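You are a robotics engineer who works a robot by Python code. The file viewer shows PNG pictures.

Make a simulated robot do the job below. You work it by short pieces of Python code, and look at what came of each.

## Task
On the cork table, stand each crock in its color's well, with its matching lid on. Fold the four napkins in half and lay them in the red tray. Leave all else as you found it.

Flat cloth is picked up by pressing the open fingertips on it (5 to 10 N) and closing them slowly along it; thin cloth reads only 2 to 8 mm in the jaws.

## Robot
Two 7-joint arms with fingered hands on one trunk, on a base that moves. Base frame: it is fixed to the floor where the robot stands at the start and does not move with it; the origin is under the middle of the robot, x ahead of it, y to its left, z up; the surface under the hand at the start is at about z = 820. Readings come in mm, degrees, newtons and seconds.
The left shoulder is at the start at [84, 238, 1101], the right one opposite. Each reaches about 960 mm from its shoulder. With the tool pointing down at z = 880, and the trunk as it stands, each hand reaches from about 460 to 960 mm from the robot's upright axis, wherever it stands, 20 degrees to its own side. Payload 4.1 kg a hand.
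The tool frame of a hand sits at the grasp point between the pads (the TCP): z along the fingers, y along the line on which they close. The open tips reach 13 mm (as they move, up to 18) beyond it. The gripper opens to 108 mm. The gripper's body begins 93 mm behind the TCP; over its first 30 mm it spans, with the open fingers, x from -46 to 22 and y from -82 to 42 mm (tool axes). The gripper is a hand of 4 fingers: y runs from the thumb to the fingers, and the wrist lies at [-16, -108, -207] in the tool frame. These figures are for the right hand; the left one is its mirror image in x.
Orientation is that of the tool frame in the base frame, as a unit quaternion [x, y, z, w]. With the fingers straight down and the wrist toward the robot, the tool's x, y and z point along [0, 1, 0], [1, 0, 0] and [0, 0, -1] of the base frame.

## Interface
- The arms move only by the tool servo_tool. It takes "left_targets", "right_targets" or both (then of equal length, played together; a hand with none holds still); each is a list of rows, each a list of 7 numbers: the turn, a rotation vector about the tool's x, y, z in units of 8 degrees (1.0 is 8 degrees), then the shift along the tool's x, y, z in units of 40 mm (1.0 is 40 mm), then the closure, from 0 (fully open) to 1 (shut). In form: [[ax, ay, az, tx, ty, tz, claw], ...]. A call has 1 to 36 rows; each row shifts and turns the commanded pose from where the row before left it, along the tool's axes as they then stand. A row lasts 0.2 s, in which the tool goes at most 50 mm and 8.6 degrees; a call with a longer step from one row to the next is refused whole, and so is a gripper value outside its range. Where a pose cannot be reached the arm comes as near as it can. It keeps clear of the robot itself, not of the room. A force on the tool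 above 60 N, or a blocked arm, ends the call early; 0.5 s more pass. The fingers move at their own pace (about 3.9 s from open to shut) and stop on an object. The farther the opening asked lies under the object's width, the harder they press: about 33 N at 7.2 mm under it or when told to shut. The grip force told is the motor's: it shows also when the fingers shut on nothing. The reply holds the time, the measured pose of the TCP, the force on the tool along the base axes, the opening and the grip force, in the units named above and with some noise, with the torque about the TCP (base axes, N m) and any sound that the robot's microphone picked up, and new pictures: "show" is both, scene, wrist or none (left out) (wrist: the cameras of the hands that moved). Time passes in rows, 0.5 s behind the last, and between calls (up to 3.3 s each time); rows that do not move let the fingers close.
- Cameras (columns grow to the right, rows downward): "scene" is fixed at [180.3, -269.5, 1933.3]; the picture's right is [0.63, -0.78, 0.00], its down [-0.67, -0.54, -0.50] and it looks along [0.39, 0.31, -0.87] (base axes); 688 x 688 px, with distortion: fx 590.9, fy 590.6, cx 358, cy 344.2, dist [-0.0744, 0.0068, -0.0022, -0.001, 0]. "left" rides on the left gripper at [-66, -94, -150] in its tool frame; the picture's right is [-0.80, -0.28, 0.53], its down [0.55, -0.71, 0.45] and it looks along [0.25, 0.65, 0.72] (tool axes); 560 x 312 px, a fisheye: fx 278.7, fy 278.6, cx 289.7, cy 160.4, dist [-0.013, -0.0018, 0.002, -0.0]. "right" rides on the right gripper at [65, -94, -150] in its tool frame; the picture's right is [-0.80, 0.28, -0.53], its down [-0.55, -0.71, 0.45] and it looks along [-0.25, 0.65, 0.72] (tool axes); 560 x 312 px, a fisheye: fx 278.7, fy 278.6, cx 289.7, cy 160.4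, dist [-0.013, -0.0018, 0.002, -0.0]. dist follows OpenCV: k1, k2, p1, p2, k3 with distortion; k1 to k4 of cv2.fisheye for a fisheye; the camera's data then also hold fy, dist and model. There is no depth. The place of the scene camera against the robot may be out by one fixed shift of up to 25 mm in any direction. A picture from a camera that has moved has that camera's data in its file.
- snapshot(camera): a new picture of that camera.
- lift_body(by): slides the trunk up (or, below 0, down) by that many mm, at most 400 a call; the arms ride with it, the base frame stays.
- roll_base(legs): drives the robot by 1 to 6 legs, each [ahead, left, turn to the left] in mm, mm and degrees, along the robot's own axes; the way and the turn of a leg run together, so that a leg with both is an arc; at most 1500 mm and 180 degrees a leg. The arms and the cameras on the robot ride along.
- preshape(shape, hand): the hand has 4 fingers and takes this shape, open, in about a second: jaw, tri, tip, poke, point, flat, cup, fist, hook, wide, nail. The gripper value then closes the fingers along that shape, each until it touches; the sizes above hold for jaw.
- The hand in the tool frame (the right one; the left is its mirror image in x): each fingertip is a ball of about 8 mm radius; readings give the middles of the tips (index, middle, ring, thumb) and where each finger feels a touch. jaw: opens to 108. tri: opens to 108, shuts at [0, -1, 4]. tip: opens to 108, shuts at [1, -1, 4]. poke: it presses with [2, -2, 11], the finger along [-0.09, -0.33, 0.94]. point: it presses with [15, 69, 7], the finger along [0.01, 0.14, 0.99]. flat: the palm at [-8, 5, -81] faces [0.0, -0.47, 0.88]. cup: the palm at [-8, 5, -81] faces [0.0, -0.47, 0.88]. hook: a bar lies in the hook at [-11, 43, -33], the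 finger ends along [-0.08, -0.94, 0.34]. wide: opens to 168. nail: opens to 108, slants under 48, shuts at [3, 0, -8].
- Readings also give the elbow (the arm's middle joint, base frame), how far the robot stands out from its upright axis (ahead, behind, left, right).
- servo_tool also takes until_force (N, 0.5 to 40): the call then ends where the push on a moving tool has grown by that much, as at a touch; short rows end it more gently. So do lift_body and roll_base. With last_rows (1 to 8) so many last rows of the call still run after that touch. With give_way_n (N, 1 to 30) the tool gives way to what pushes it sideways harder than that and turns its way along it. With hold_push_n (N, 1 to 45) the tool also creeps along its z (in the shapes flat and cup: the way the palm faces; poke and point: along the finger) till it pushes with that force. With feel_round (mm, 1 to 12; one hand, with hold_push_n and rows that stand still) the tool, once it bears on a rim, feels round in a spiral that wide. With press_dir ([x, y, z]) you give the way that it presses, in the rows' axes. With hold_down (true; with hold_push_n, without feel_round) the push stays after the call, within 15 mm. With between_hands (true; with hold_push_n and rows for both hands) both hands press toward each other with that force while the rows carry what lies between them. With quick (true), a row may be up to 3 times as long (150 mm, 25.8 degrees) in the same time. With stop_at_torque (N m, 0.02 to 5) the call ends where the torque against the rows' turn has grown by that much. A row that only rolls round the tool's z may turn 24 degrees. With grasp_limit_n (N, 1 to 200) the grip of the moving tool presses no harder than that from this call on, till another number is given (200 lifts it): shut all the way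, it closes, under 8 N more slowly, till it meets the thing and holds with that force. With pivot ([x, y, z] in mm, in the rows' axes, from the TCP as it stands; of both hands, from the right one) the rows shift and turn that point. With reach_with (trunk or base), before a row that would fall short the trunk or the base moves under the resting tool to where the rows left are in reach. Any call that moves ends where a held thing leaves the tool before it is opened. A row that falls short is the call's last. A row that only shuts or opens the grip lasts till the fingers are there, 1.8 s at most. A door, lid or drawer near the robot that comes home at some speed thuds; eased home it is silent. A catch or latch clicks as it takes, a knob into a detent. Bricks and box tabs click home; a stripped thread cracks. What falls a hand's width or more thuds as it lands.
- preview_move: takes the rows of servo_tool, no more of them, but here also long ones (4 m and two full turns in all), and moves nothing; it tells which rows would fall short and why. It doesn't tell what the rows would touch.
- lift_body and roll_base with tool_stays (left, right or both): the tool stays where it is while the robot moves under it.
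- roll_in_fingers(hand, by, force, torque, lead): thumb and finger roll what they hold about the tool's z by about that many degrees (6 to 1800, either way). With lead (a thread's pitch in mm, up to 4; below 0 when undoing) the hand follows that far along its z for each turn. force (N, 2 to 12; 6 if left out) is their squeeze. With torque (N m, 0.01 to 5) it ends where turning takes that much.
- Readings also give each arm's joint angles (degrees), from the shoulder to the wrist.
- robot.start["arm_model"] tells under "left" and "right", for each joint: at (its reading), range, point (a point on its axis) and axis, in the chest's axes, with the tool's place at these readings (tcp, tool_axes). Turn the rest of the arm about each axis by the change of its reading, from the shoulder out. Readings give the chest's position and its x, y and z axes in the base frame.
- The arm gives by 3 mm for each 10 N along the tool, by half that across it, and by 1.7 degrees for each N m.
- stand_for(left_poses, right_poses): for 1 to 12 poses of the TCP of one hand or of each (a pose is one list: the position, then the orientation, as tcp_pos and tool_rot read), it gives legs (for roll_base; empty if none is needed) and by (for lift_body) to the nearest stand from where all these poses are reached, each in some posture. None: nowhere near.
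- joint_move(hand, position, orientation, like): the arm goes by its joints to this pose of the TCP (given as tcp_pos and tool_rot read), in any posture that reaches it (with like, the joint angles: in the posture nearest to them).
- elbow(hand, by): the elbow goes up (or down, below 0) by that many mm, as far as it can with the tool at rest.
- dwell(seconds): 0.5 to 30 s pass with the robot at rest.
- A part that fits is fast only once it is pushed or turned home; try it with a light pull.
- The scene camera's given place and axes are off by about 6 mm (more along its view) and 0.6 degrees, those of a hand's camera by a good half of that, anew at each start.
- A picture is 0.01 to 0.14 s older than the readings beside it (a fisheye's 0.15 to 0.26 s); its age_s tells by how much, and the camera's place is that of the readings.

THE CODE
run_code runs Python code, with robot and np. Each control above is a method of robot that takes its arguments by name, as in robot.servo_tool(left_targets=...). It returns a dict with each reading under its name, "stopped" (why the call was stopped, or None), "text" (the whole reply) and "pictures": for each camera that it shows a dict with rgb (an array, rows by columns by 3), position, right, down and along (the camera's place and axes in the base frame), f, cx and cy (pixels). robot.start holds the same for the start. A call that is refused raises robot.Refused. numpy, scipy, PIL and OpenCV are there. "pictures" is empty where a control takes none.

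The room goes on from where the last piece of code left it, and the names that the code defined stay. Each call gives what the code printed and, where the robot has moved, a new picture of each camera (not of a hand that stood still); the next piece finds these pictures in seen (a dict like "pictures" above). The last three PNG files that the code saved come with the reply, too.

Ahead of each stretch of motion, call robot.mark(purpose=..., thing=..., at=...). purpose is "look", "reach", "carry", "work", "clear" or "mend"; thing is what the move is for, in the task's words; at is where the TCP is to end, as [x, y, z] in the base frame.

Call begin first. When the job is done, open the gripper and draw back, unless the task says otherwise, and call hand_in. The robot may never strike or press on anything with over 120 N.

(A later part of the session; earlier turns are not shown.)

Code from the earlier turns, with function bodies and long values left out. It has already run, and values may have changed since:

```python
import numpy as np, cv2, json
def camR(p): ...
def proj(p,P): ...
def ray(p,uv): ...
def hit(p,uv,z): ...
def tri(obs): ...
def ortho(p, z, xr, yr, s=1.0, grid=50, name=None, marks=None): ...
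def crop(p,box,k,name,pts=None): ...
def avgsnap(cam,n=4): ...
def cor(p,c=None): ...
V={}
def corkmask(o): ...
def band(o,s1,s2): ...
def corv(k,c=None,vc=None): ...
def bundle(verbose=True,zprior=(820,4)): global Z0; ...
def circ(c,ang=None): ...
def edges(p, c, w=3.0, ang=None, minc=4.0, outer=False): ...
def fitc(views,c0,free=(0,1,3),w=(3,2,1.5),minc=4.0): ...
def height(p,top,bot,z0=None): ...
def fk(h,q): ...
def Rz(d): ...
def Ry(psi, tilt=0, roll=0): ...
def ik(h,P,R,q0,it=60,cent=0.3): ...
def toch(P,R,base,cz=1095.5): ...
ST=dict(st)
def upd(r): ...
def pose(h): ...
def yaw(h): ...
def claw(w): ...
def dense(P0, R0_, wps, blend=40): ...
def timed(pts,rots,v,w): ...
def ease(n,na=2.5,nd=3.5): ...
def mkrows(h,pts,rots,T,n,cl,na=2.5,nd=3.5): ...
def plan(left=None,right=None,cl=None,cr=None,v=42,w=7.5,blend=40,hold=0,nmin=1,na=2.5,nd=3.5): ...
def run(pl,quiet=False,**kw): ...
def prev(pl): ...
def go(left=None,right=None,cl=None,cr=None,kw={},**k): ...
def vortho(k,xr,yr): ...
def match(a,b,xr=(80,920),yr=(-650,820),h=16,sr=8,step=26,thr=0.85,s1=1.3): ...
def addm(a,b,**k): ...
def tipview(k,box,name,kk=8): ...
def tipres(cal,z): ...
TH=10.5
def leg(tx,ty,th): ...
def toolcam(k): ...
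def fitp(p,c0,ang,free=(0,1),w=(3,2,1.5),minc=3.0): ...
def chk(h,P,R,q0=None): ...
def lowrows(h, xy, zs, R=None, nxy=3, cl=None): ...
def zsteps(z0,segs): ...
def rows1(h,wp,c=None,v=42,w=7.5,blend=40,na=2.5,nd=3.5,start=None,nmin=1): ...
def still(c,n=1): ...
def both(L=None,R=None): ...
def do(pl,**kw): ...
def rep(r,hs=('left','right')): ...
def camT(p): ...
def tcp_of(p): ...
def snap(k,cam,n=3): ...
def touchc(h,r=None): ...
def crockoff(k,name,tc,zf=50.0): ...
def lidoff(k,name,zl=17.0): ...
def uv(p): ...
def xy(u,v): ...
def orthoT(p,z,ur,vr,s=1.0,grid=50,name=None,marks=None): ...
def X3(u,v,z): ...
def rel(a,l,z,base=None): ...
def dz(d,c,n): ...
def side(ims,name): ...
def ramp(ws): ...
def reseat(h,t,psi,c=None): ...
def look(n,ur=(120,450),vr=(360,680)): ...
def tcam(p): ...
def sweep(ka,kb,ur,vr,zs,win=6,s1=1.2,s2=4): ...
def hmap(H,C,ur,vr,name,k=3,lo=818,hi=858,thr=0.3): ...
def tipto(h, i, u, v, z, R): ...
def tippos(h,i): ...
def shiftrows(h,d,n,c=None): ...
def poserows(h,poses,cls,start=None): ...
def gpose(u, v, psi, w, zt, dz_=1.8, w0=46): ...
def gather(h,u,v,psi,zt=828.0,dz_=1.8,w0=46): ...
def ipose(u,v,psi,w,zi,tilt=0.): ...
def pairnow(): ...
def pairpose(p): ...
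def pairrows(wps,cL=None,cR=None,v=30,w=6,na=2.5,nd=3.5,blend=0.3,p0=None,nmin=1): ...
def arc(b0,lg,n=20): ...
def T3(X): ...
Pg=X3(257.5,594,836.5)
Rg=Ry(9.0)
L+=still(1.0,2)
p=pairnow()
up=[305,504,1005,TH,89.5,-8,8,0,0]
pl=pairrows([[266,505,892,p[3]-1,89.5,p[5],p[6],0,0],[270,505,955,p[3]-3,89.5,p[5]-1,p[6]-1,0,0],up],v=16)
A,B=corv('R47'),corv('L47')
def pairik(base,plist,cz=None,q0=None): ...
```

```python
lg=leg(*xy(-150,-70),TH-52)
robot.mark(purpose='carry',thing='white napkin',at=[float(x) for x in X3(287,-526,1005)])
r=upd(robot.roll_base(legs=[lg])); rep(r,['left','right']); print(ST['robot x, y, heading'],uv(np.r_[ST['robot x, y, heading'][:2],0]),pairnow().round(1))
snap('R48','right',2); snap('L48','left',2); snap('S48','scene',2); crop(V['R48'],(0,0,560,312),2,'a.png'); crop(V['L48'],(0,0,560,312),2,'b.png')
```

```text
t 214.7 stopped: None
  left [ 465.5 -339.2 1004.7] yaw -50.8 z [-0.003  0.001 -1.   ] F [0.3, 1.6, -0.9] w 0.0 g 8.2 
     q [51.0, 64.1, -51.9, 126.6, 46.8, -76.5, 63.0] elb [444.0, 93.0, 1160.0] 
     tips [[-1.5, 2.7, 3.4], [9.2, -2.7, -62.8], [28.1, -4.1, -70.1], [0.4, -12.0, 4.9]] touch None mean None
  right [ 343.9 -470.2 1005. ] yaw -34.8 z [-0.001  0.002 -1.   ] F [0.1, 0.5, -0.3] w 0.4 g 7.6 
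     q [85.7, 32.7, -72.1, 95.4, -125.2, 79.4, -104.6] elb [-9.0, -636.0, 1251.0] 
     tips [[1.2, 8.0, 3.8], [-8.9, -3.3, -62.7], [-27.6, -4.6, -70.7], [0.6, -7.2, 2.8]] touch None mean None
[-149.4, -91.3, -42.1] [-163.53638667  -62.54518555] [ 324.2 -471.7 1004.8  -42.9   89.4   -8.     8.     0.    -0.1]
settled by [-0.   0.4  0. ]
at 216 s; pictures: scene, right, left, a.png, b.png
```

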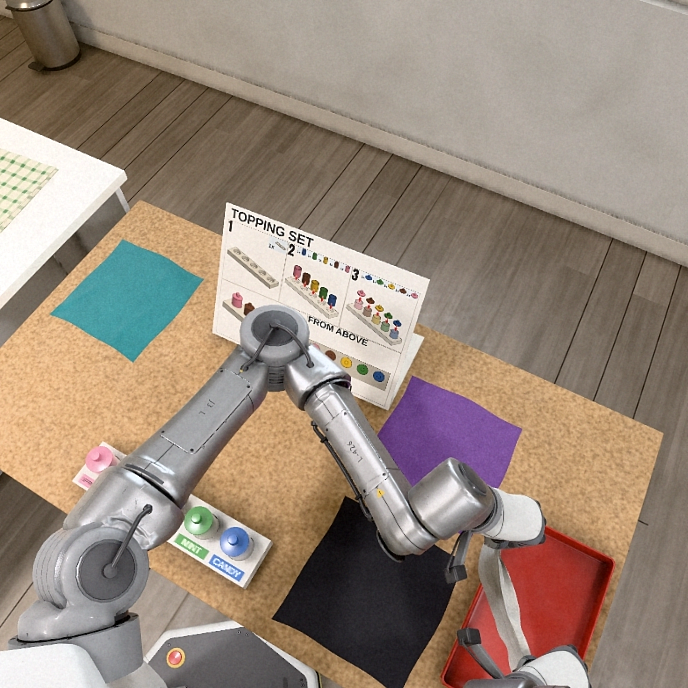

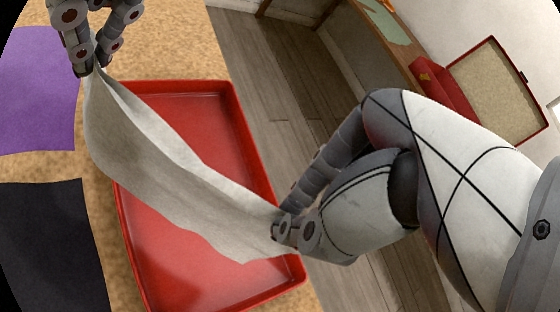

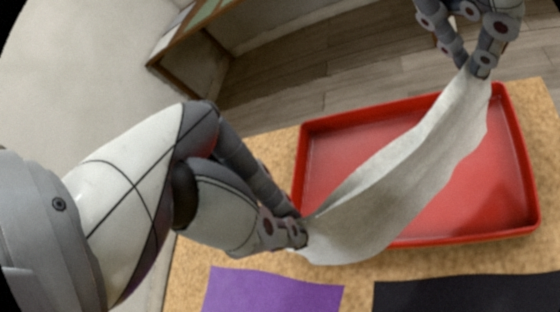

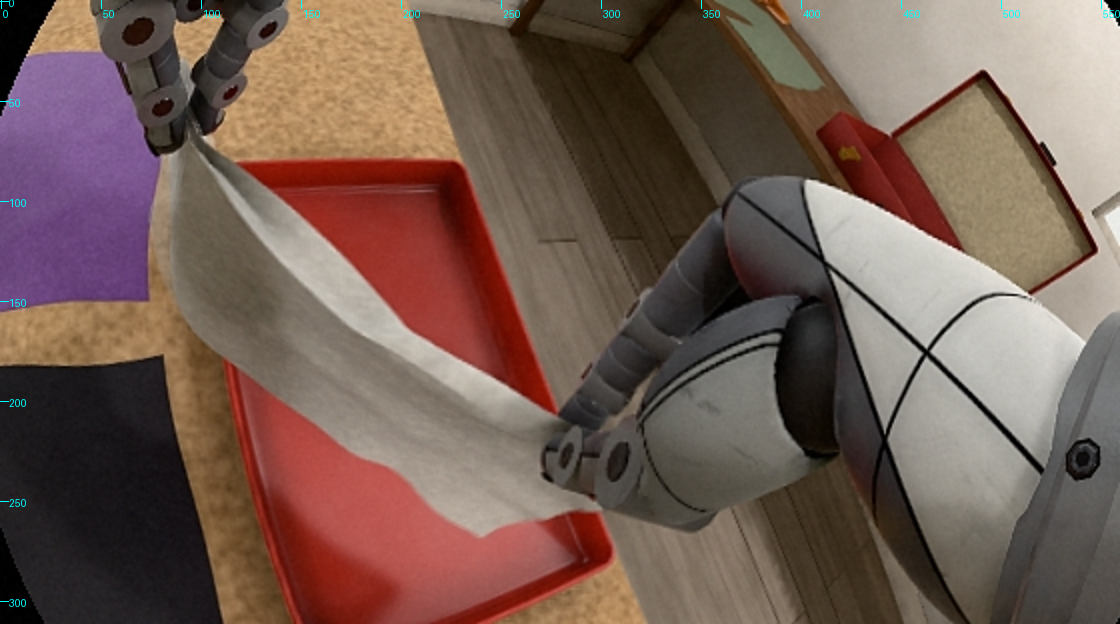

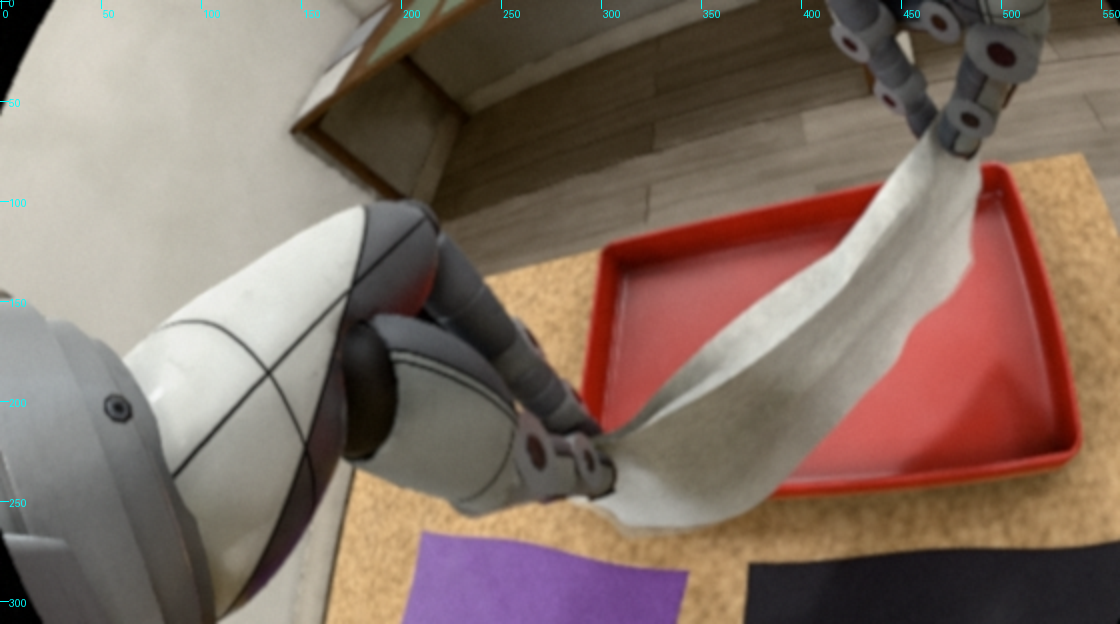

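```python
A,B=corv('R48'),corv('L48')
side([orthoT(corv(k),849,(150,550),(-680,-380),1.8) for k in ('L48','R48','S4')],'a.png')
side([orthoT(corv(k),824,(150,550),(-680,-380),1.8) for k in ('L48','R48')],'b.png')
for a,b in [((230,80),(301,123)),((305,278),(500,81.5)),((222,92),(310,136)),((292,273),(493,97))]:
    X,e=tri([(A,a),(B,b)]); print(T3(X),e)
X,e=tri([(A,(241,267.5)),(B,(486,131))]); print(T3(X),e)
```

```text
[ 499.5 -625.1  855.5] [array([-0.2,  0.2]), array([-0.2, -0.2])]
[ 189.5 -621.5  856.6] [array([ 0.4, -0.6]), array([0.5, 0.5])]
[ 508.  -629.5  812.7] [array([-0.8,  0.8]), array([-0.7, -0.9])]
[ 196.7 -633.6  812.3] [array([-0.2,  0.3]), array([-0.3, -0.3])]
[ 233.6 -538.9  874. ] [array([ 1. , -1.9]), array([1.5, 1.3])]
at 216 s; pictures: a.png, b.png
```

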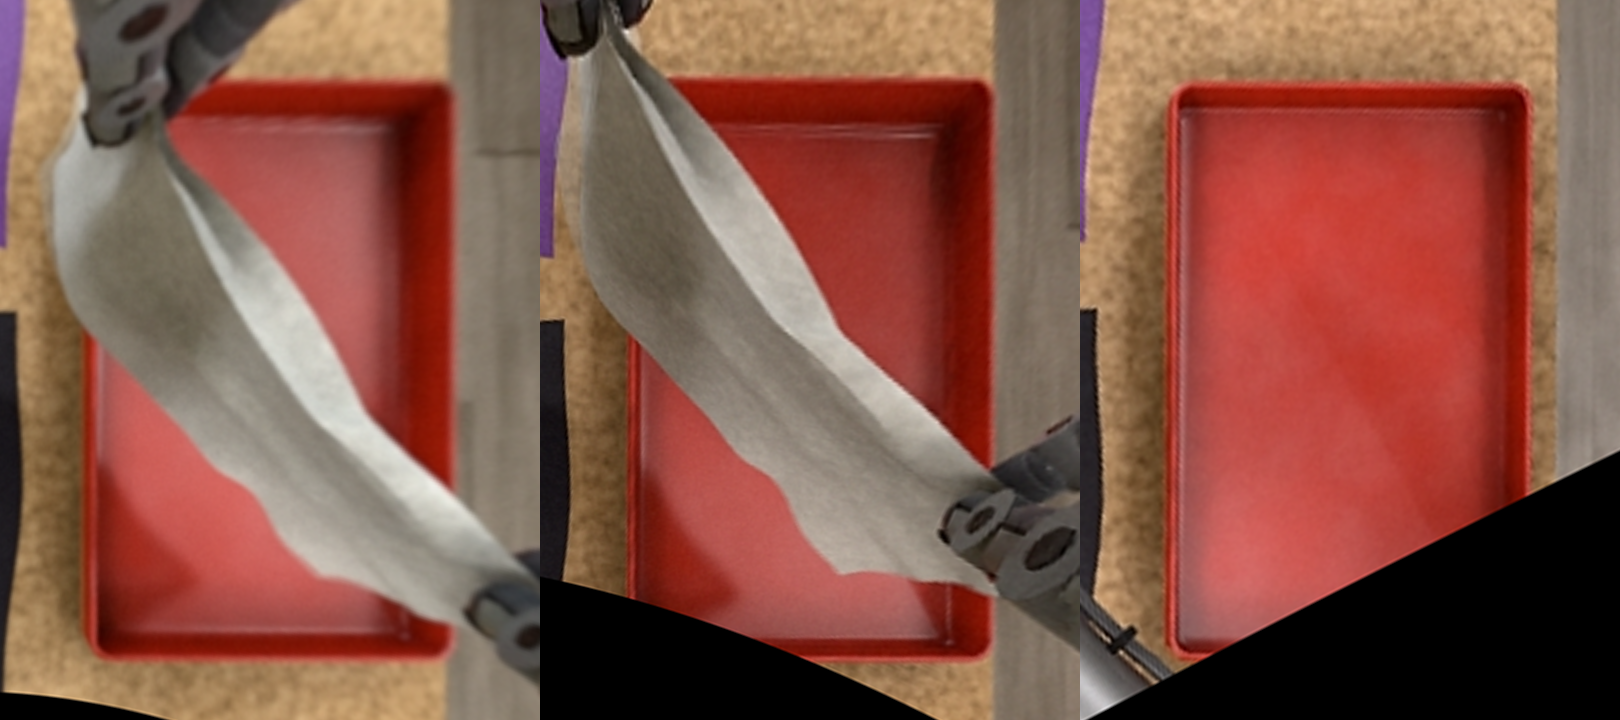

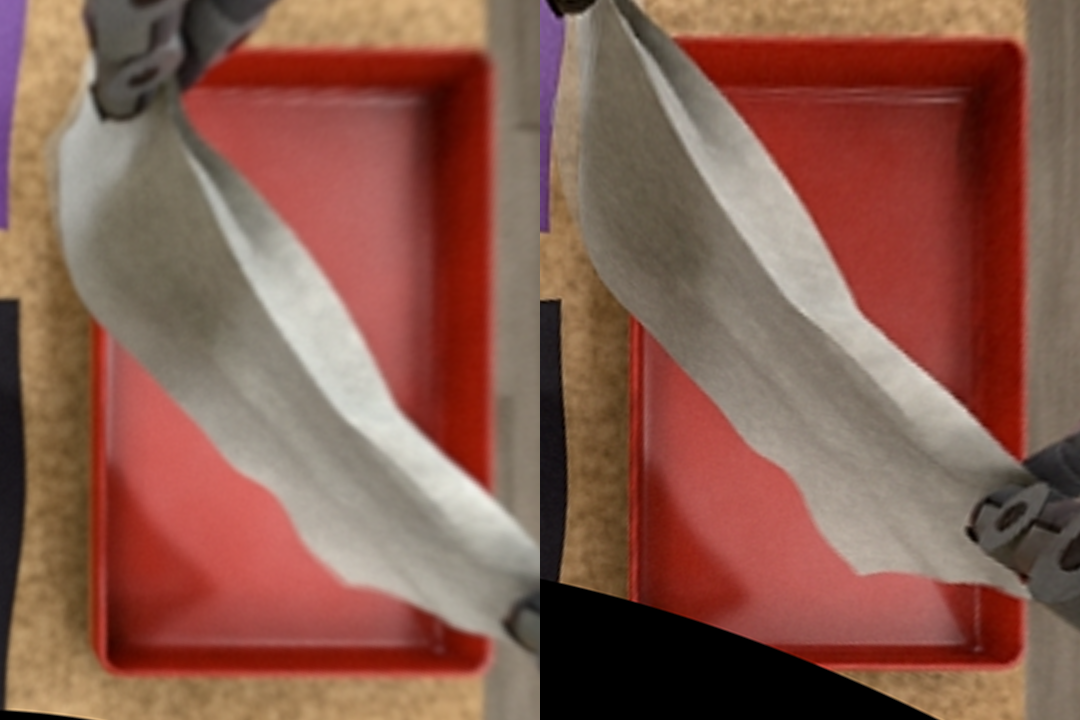

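```python
hang=[344,-604,990,TH-90,91,-8,8,0,0]
pl=pairrows([[342,-560,1005,TH-82,90.5,-8,8,0,0],hang],v=20,w=4,nd=5)
robot.mark(purpose='carry',thing='white napkin',at=[float(x) for x in pairpose(hang)[1][0]])
r=do(pl)
def look2(n):
    snap('R%d'%n,'right',2); snap('L%d'%n,'left',2); snap('S%d'%n,'scene',2)
    crop(V['R%d'%n],(0,0,400,312),3,'a.png'); crop(V['L%d'%n],(160,0,560,312),3,'b.png'); crop(V['S%d'%n],(400,460,688,688),4,'c.png')
look2(49)
```

```text
t 219.2 stopped: None
  left [ 537.2 -514.9  990. ] yaw -87.3 z [ 0.    -0.004 -1.   ] F [-0.3, 1.2, 0.6] w 0.0 g 8.5 
     q [67.4, 42.9, -55.3, 80.2, 75.7, -59.3, 1.5] elb [439.0, -75.0, 1168.0] 
     tips [[-2.1, 1.7, 4.8], [9.2, -2.7, -62.8], [28.1, -4.1, -70.1], [0.4, -12.0, 4.9]] touch None mean None
  right [ 358.3 -547.8  989.7] yaw -71.4 z [-0.     0.002 -1.   ] F [-0.3, 0.3, -1.4] w 0.4 g 8.0 
     q [86.4, 27.5, -73.4, 79.7, -127.0, 93.9, -82.9] elb [18.0, -614.0, 1245.0] 
     tips [[1.2, 8.0, 3.8], [-8.9, -3.3, -62.7], [-27.6, -4.6, -70.7], [0.6, -7.2, 2.8]] touch None mean None
settled by [ 0.8  0.1 -0.1]
at 220 s; pictures: scene, right, left, a.png, b.png, c.png
```

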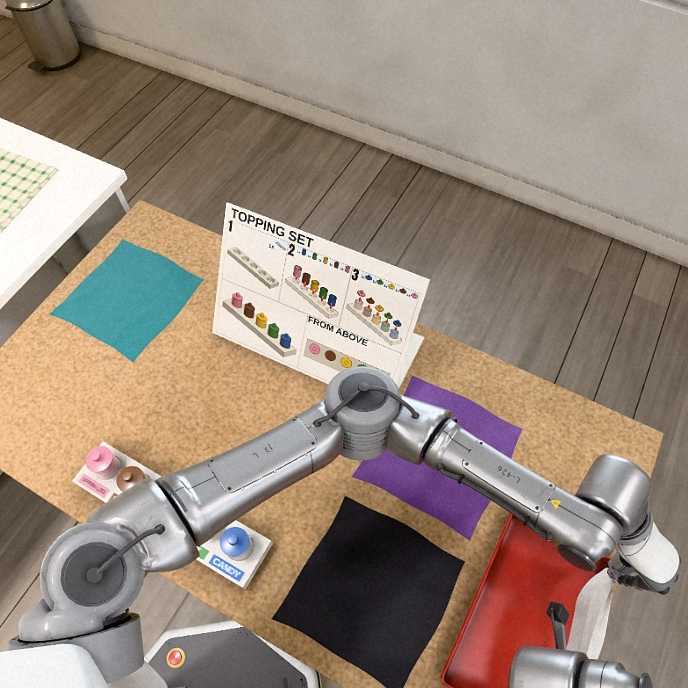

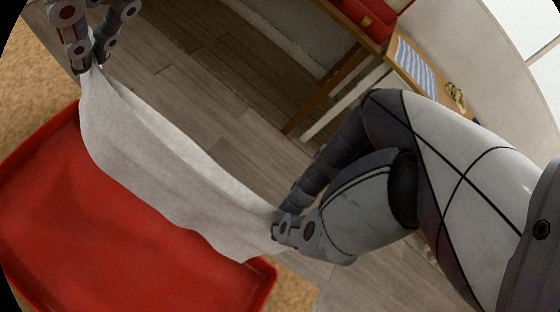

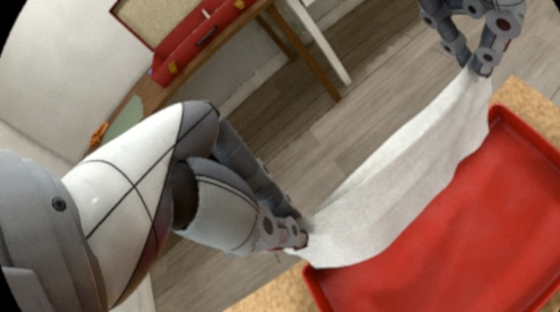

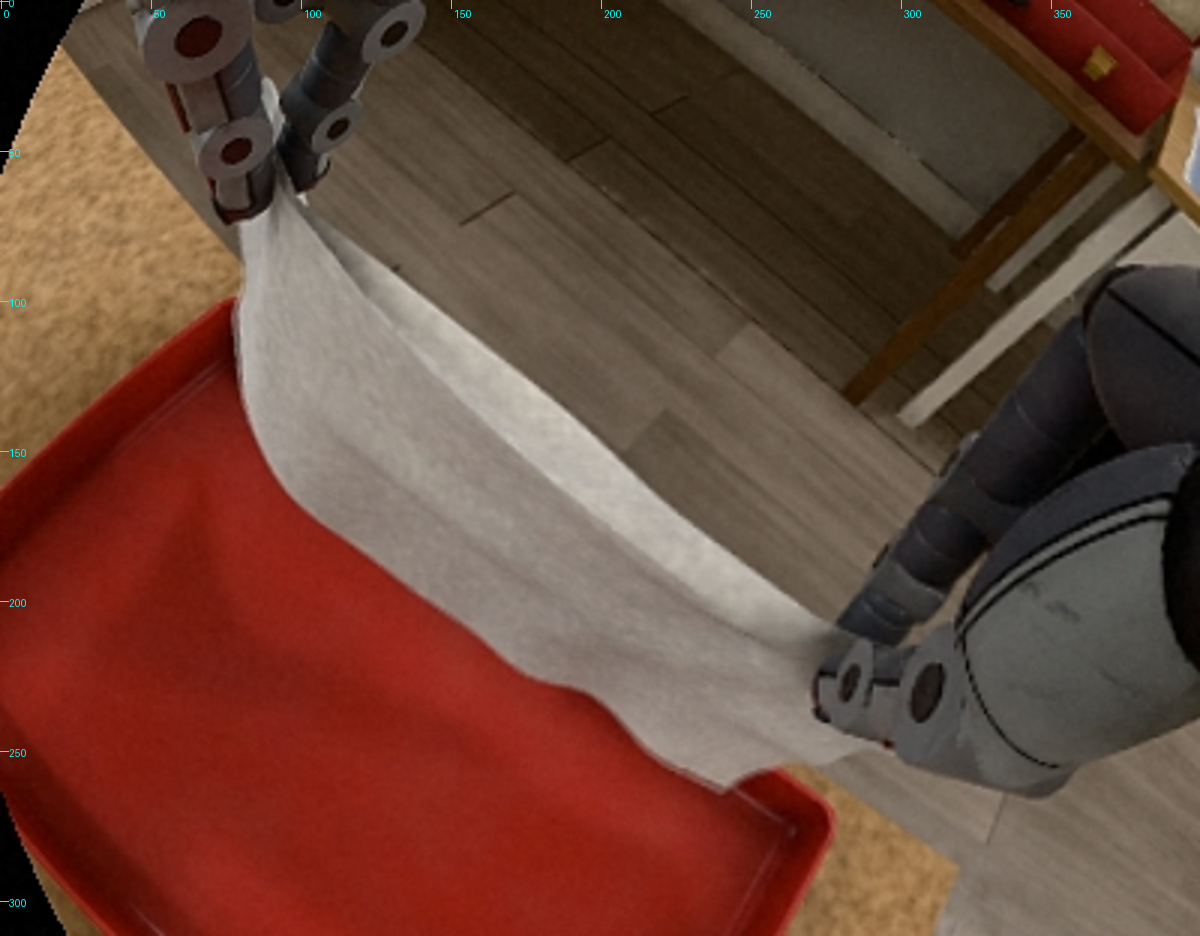

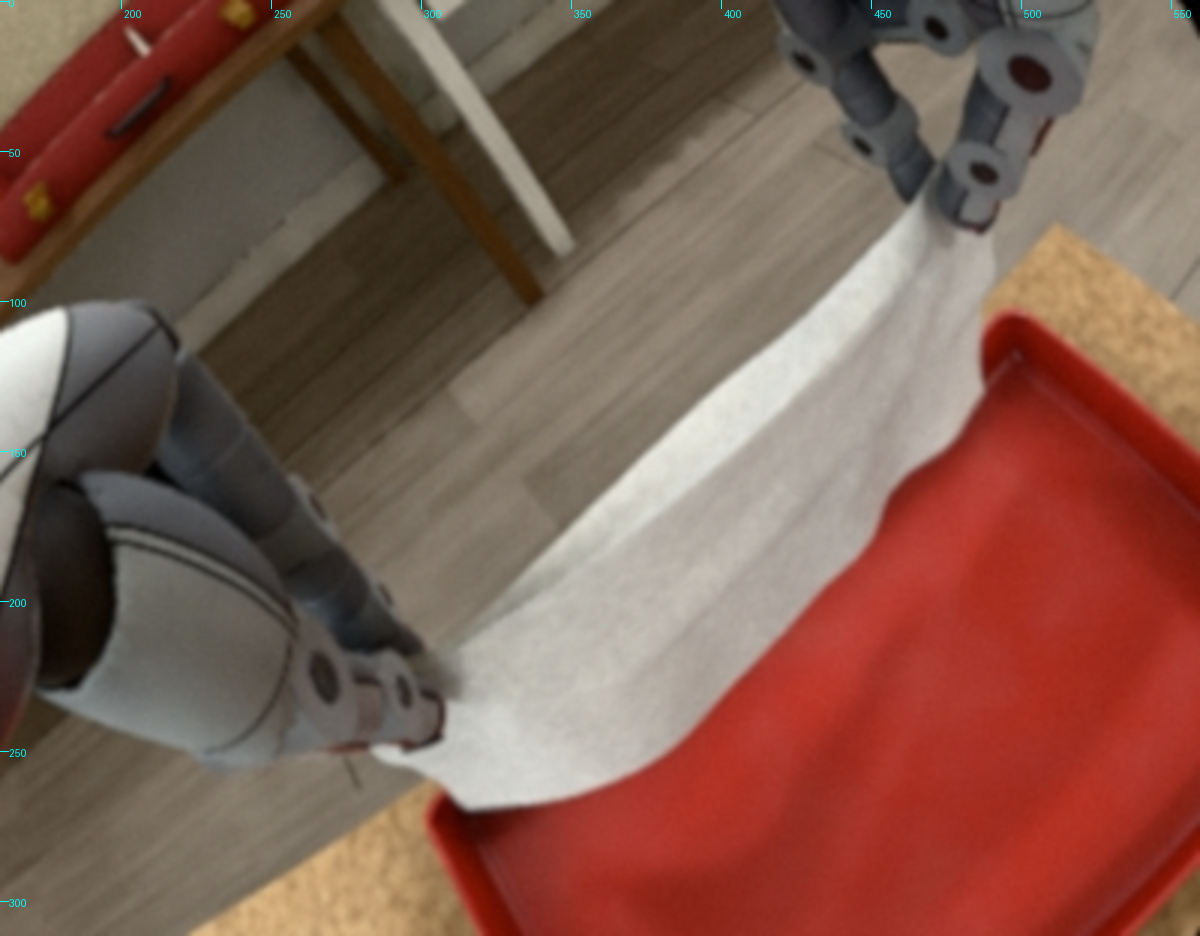

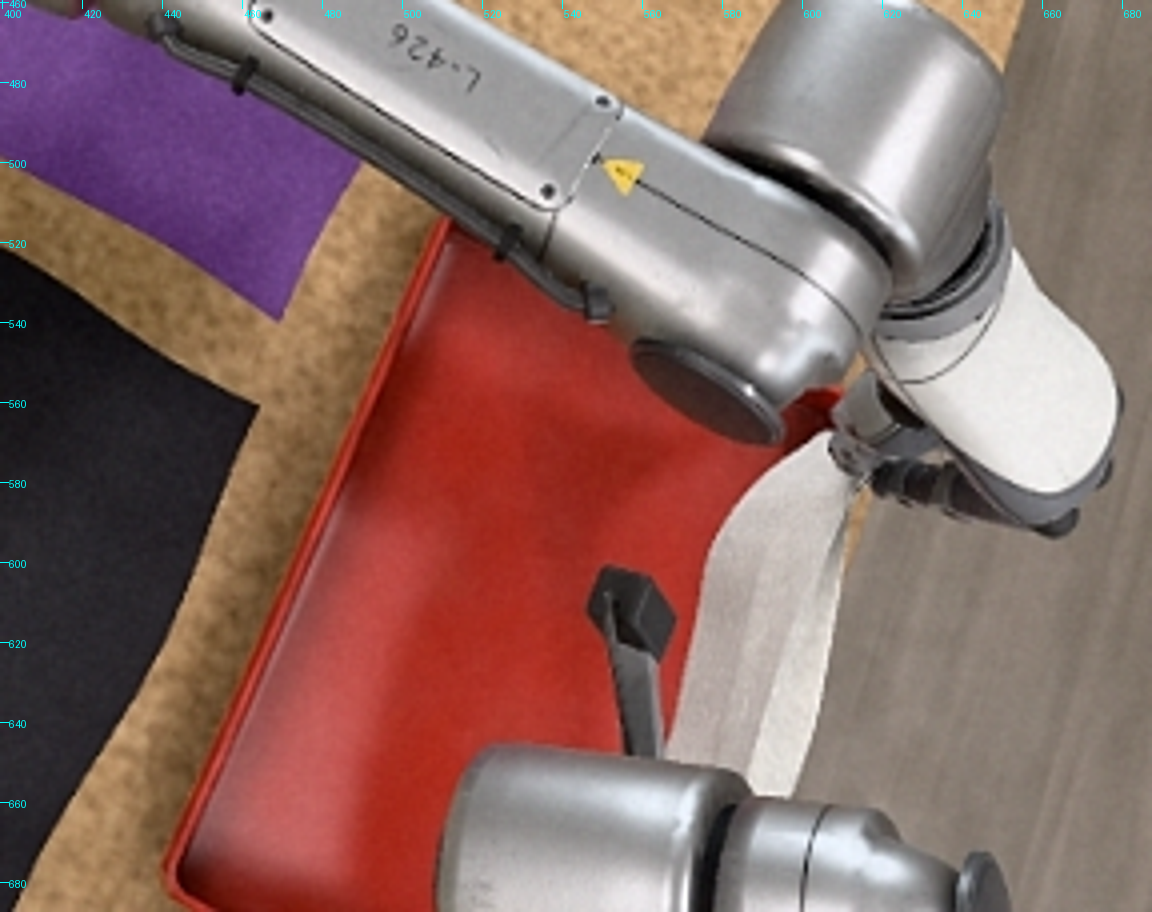

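```python
A,B=corv('R49'),corv('L49')
for a,b in [((241,264),(487,131)),((196,232),(457,164)),((176,225),(449,184))]:
    X,e=tri([(A,a),(B,b)]); print(T3(X),e)
ph=TH-90
end=[344,-482,853,ph,91,-8,8,14,0]
pl=pairrows([[344,-598,963,ph,91,-8,8,0,0],[344,-552,928,ph,91,-8,8,4,0],[344,-508,884,ph,91,-8,8,10,0],end],v=13,w=4,nd=3,blend=0.45)
print(len(pl['left_targets']))
robot.mark(purpose='carry',thing='white napkin',at=[float(x) for x in pairpose(end)[1][0]])
r=do(pl); look2(50)
```

```text
[ 230.  -607.5  855.1] [array([ 0.6, -0.9]), array([0.8, 0.7])]
[ 289.8 -601.1  867.9] [array([ 0.4, -0.6]), array([0.5, 0.5])]
[ 309.7 -594.5  861.3] [array([-0.2,  0.3]), array([-0.3, -0.3])]
18
t 224.0 stopped: None
  left [ 515.4 -393.7  853.2] yaw -87.5 z [ 0.039 -0.231 -0.972] F [2.0, 1.6, 2.5] w 0.0 g 8.3 
     q [39.3, 55.3, -52.6, 100.6, 59.6, -33.6, 4.1] elb [417.0, 88.0, 1074.0] 
     tips [[-2.1, 1.7, 4.8], [9.2, -2.7, -62.8], [28.1, -4.1, -70.1], [0.4, -12.7, 5.4]] touch None mean None
  right [ 338.  -428.3  852.7] yaw -71.5 z [ 0.046 -0.236 -0.971] F [0.2, -0.6, -0.2] w 0.4 g 8.1 
     q [84.4, 7.5, -92.0, 80.6, -137.6, 100.2, -56.8] elb [91.0, -516.0, 1183.0] 
     tips [[1.2, 8.0, 3.8], [-8.9, -3.3, -62.7], [-27.6, -4.6, -70.7], [0.6, -7.2, 2.8]] touch None mean None
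settled by [-0.   0.4 -0. ]
settled by [ 0.6 -0.1 -0. ]
at 224 s; pictures: scene, right, left, a.png, b.png, c.png
```

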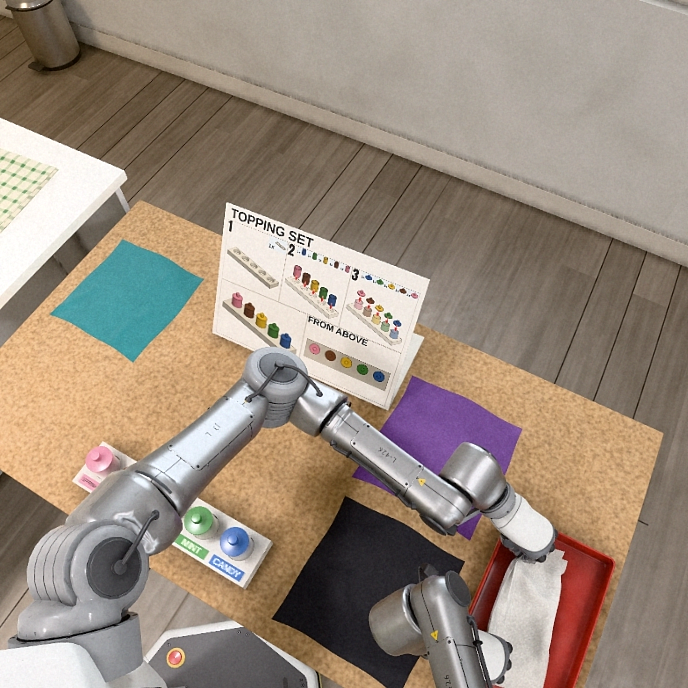

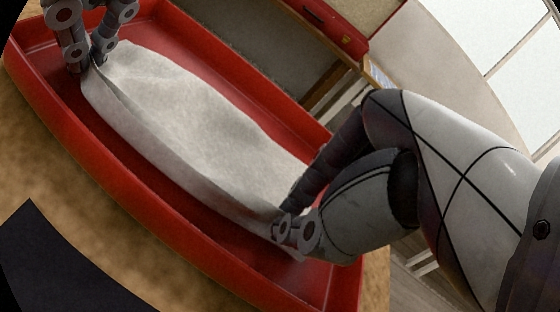

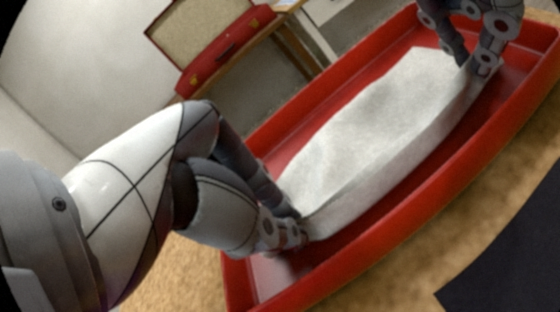

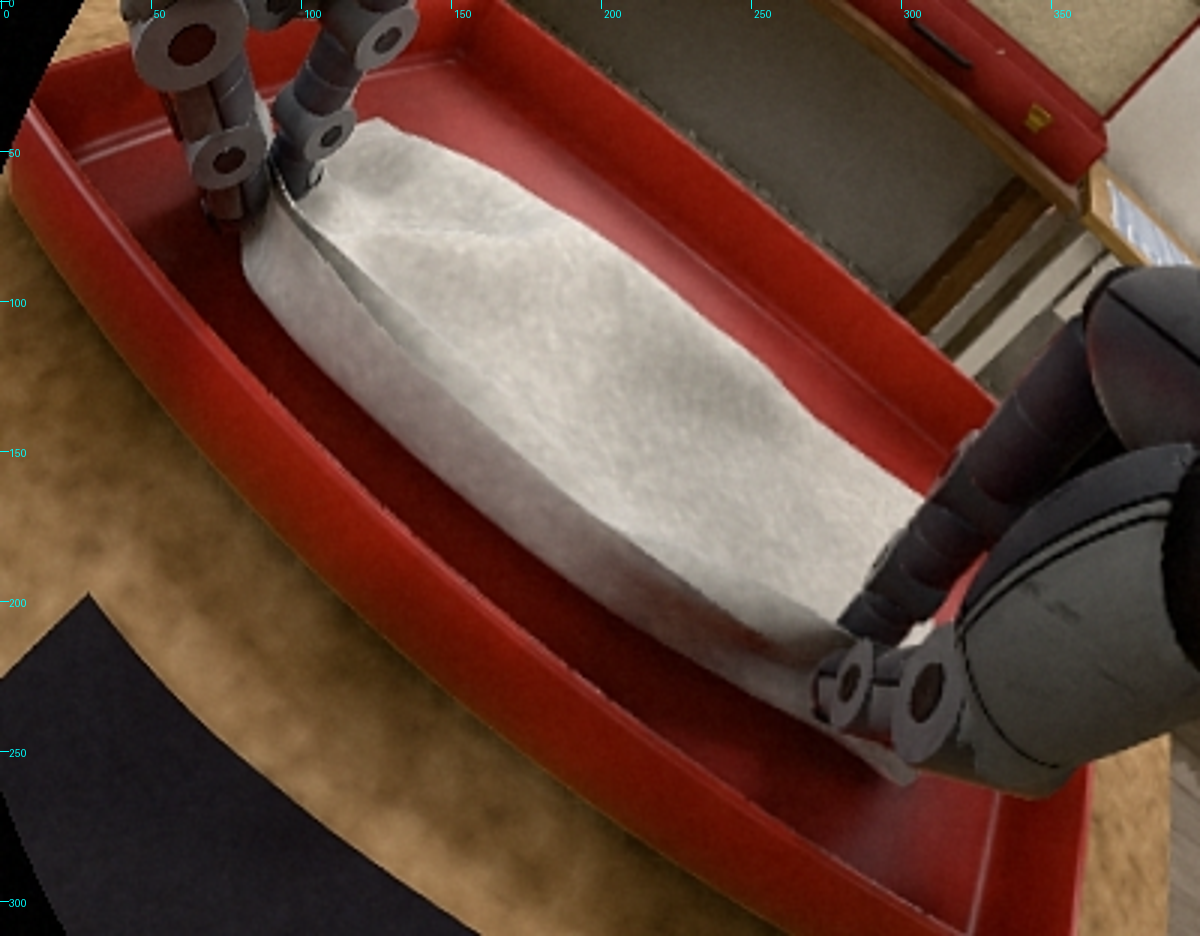

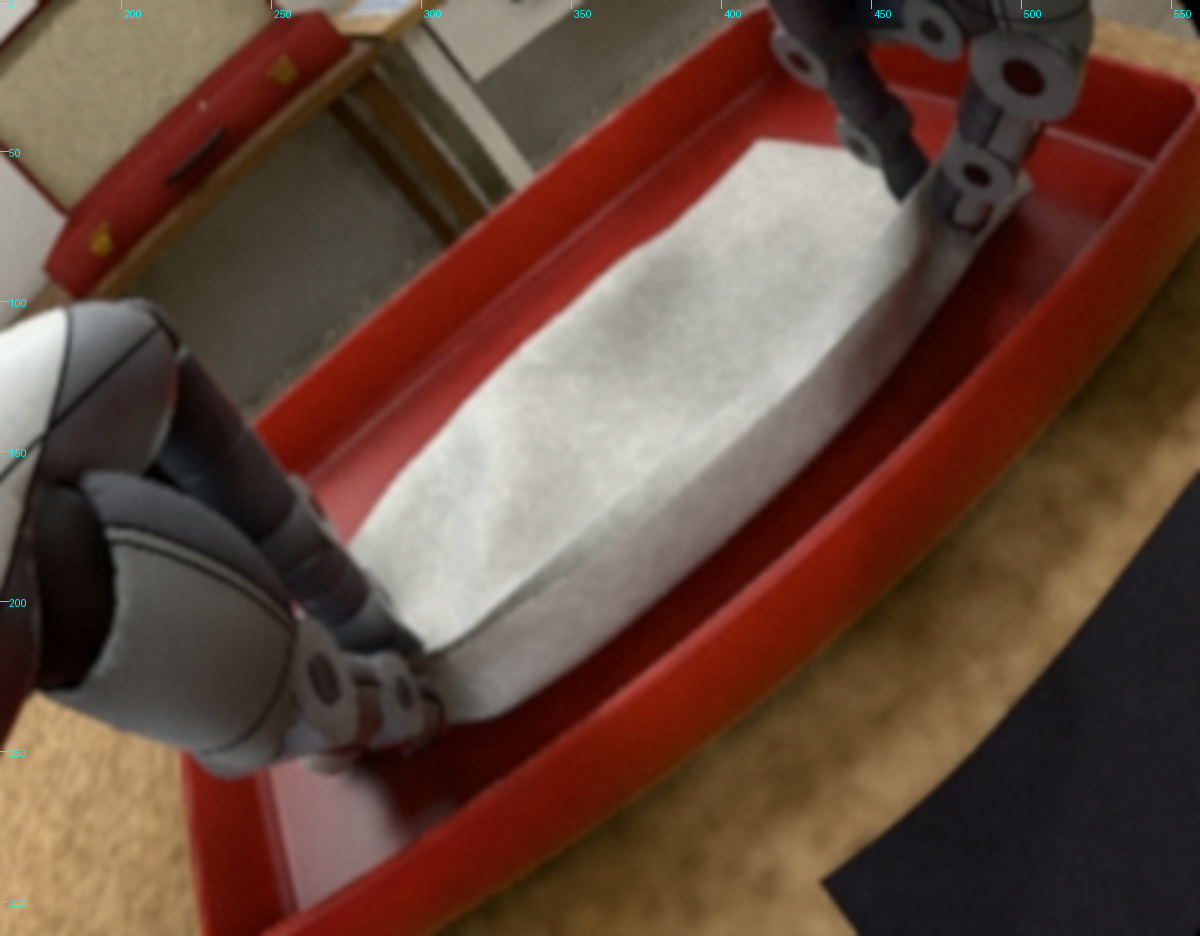

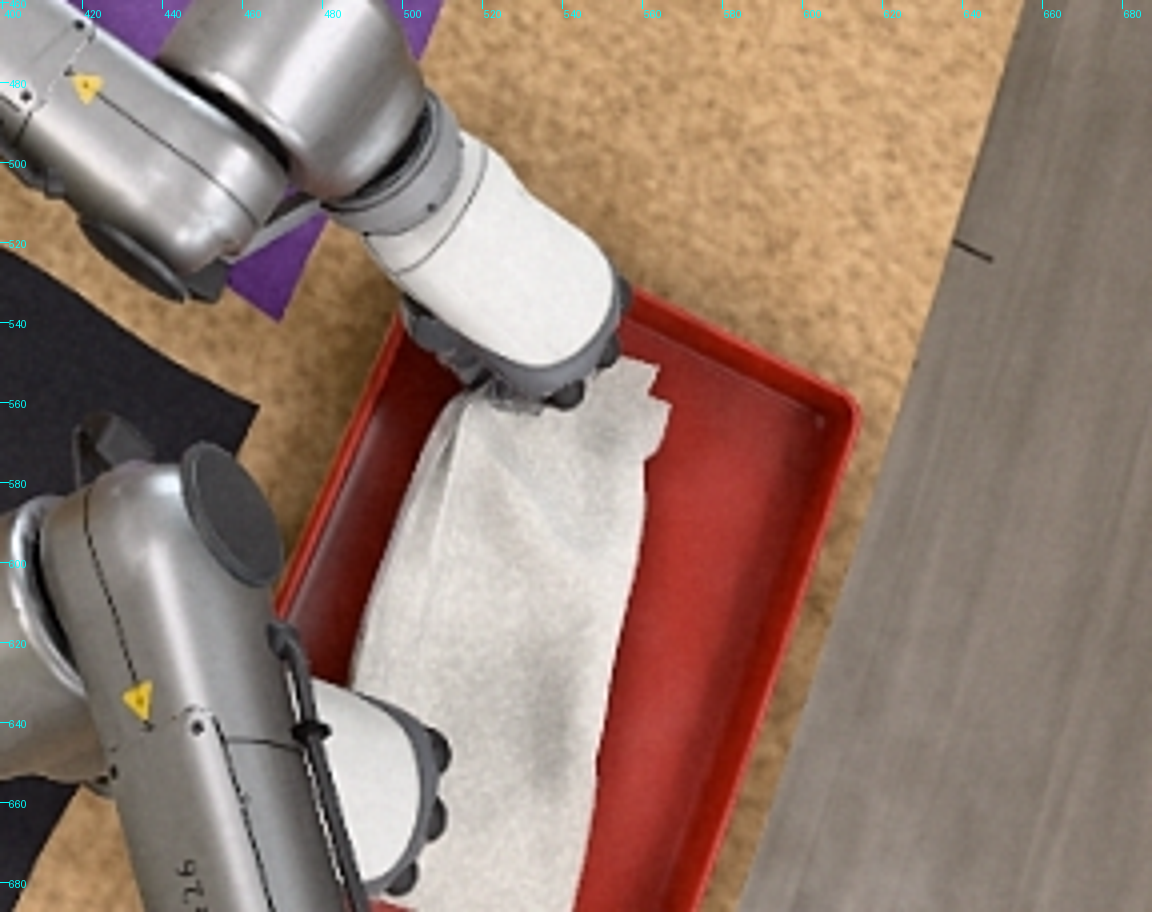

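```python
side([orthoT(corv(k),826,(170,520),(-650,-410),2.2) for k in ('L50','R50','S50')],'a.png')
A,B=corv('R50'),corv('L50')
for a,b in [((157,146),(375,204)),((258,122),(372,84))]:
    X,e=tri([(A,a),(B,b)]); print(T3(X),e)
for z in (822,824,826,828): print(z,T3(hit(B,(412,47),z)),T3(hit(corv('S50'),(564,551),z)),T3(hit(corv('S50'),(567,560),z)),T3(hit(A,(127,39),z)))
print(pairnow().round(1),[tippos('left',i) for i in (0,3)],[tippos('right',i) for i in (0,3)])
```

```text
[ 382.4 -544.2  743.4] [array([-6.5,  5.2]), array([-3.6, -7.4])]
[ 311.3 -570.8  837.6] [array([-1.1,  1.2]), array([-0.9, -1.2])]
822 [ 236.7 -598.1  822. ] [ 484.7 -546.8  822. ] [ 472.  -557.1  822. ] [ 473.  -562.5  822. ]
824 [ 238.5 -594.8  824. ] [ 484.1 -546.4  824. ] [ 471.4 -556.7  824. ] [ 470.7 -559.7  824. ]
826 [ 240.3 -591.6  826. ] [ 483.5 -546.   826. ] [ 470.8 -556.2  826. ] [ 468.5 -556.9  826. ]
828 [ 242.2 -588.3  828. ] [ 482.8 -545.5  828. ] [ 470.1 -555.8  828. ] [ 466.3 -554.1  828. ]
[ 345.  -481.8  852.9  -79.1   90.6   -8.5    7.7    0.     0.2] [array([ 433.2, -483.7,  848.8]), array([ 437.7, -470.3,  845. ])] [array([ 256.6, -490.8,  850.9]), array([ 254. , -476. ,  848.2])]
at 224 s; pictures: a.png
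```

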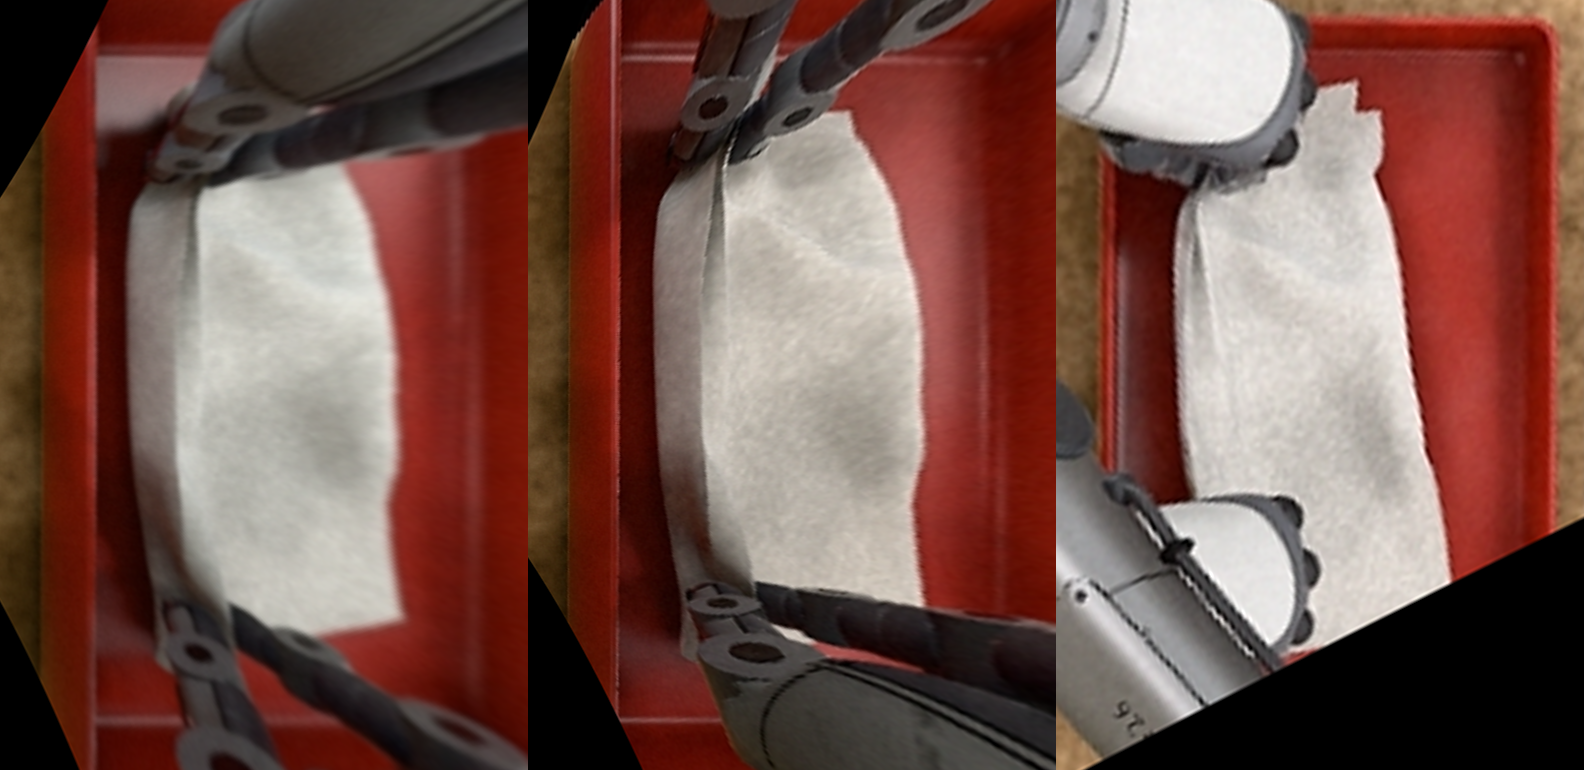

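```python
p=pairnow(); p[7]=14
a=p.copy(); a[1]-=4; a[2]-=2
pl1=pairrows([a],cL=claw(24),cR=claw(24),p0=p,nmin=4,na=1,nd=1)
b=a.copy(); b[1]=-462; b[2]=880
c=np.array([340,-420,950,ph,90,-8,8,4,0])
pl2=pairrows([b,c],cL=lambda i,n:claw(24 if i<3 else 46),cR=lambda i,n:claw(24 if i<3 else 46),p0=a,v=18)
pl={k:pl1[k]+pl2[k] for k in pl1}
robot.mark(purpose='clear',thing='white napkin',at=[float(x) for x in pairpose(c)[1][0]])
r=do(pl); look2(51)
side([orthoT(corv(k),828,(170,520),(-650,-410),2.2) for k in ('L51','R51','S51')],'c.png')
```

```text
t 228.1 stopped: None
  left [ 499.2 -335.5  951. ] yaw -87.6 z [ 0.014 -0.074 -0.997] F [0.0, -0.4, 1.5] w 44.3 g 0.1 
     q [46.1, 67.9, -50.8, 114.4, 70.1, -48.2, 9.9] elb [436.0, 127.0, 1158.0] 
     tips [[-0.6, 31.4, 4.7], [9.2, -3.9, -51.0], [27.1, -8.2, -60.2], [3.2, -31.1, 3.2]] touch None mean None
  right [ 321.9 -367.5  950.6] yaw -71.6 z [ 0.009 -0.067 -0.998] F [-0.7, 0.4, -0.7] w 45.0 g 0.1 
     q [95.3, 10.9, -86.4, 88.4, -119.4, 100.7, -54.5] elb [96.0, -518.0, 1265.0] 
     tips [[0.5, 30.2, 4.4], [-9.9, -3.7, -50.9], [-27.3, -7.7, -59.8], [-3.6, -30.7, 3.3]] touch None mean None
settled by [0.1 0.4 0.1]
settled by [0.6 0.1 0. ]
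at 228 s; pictures: scene, right, left, a.png, b.png, c.png
```

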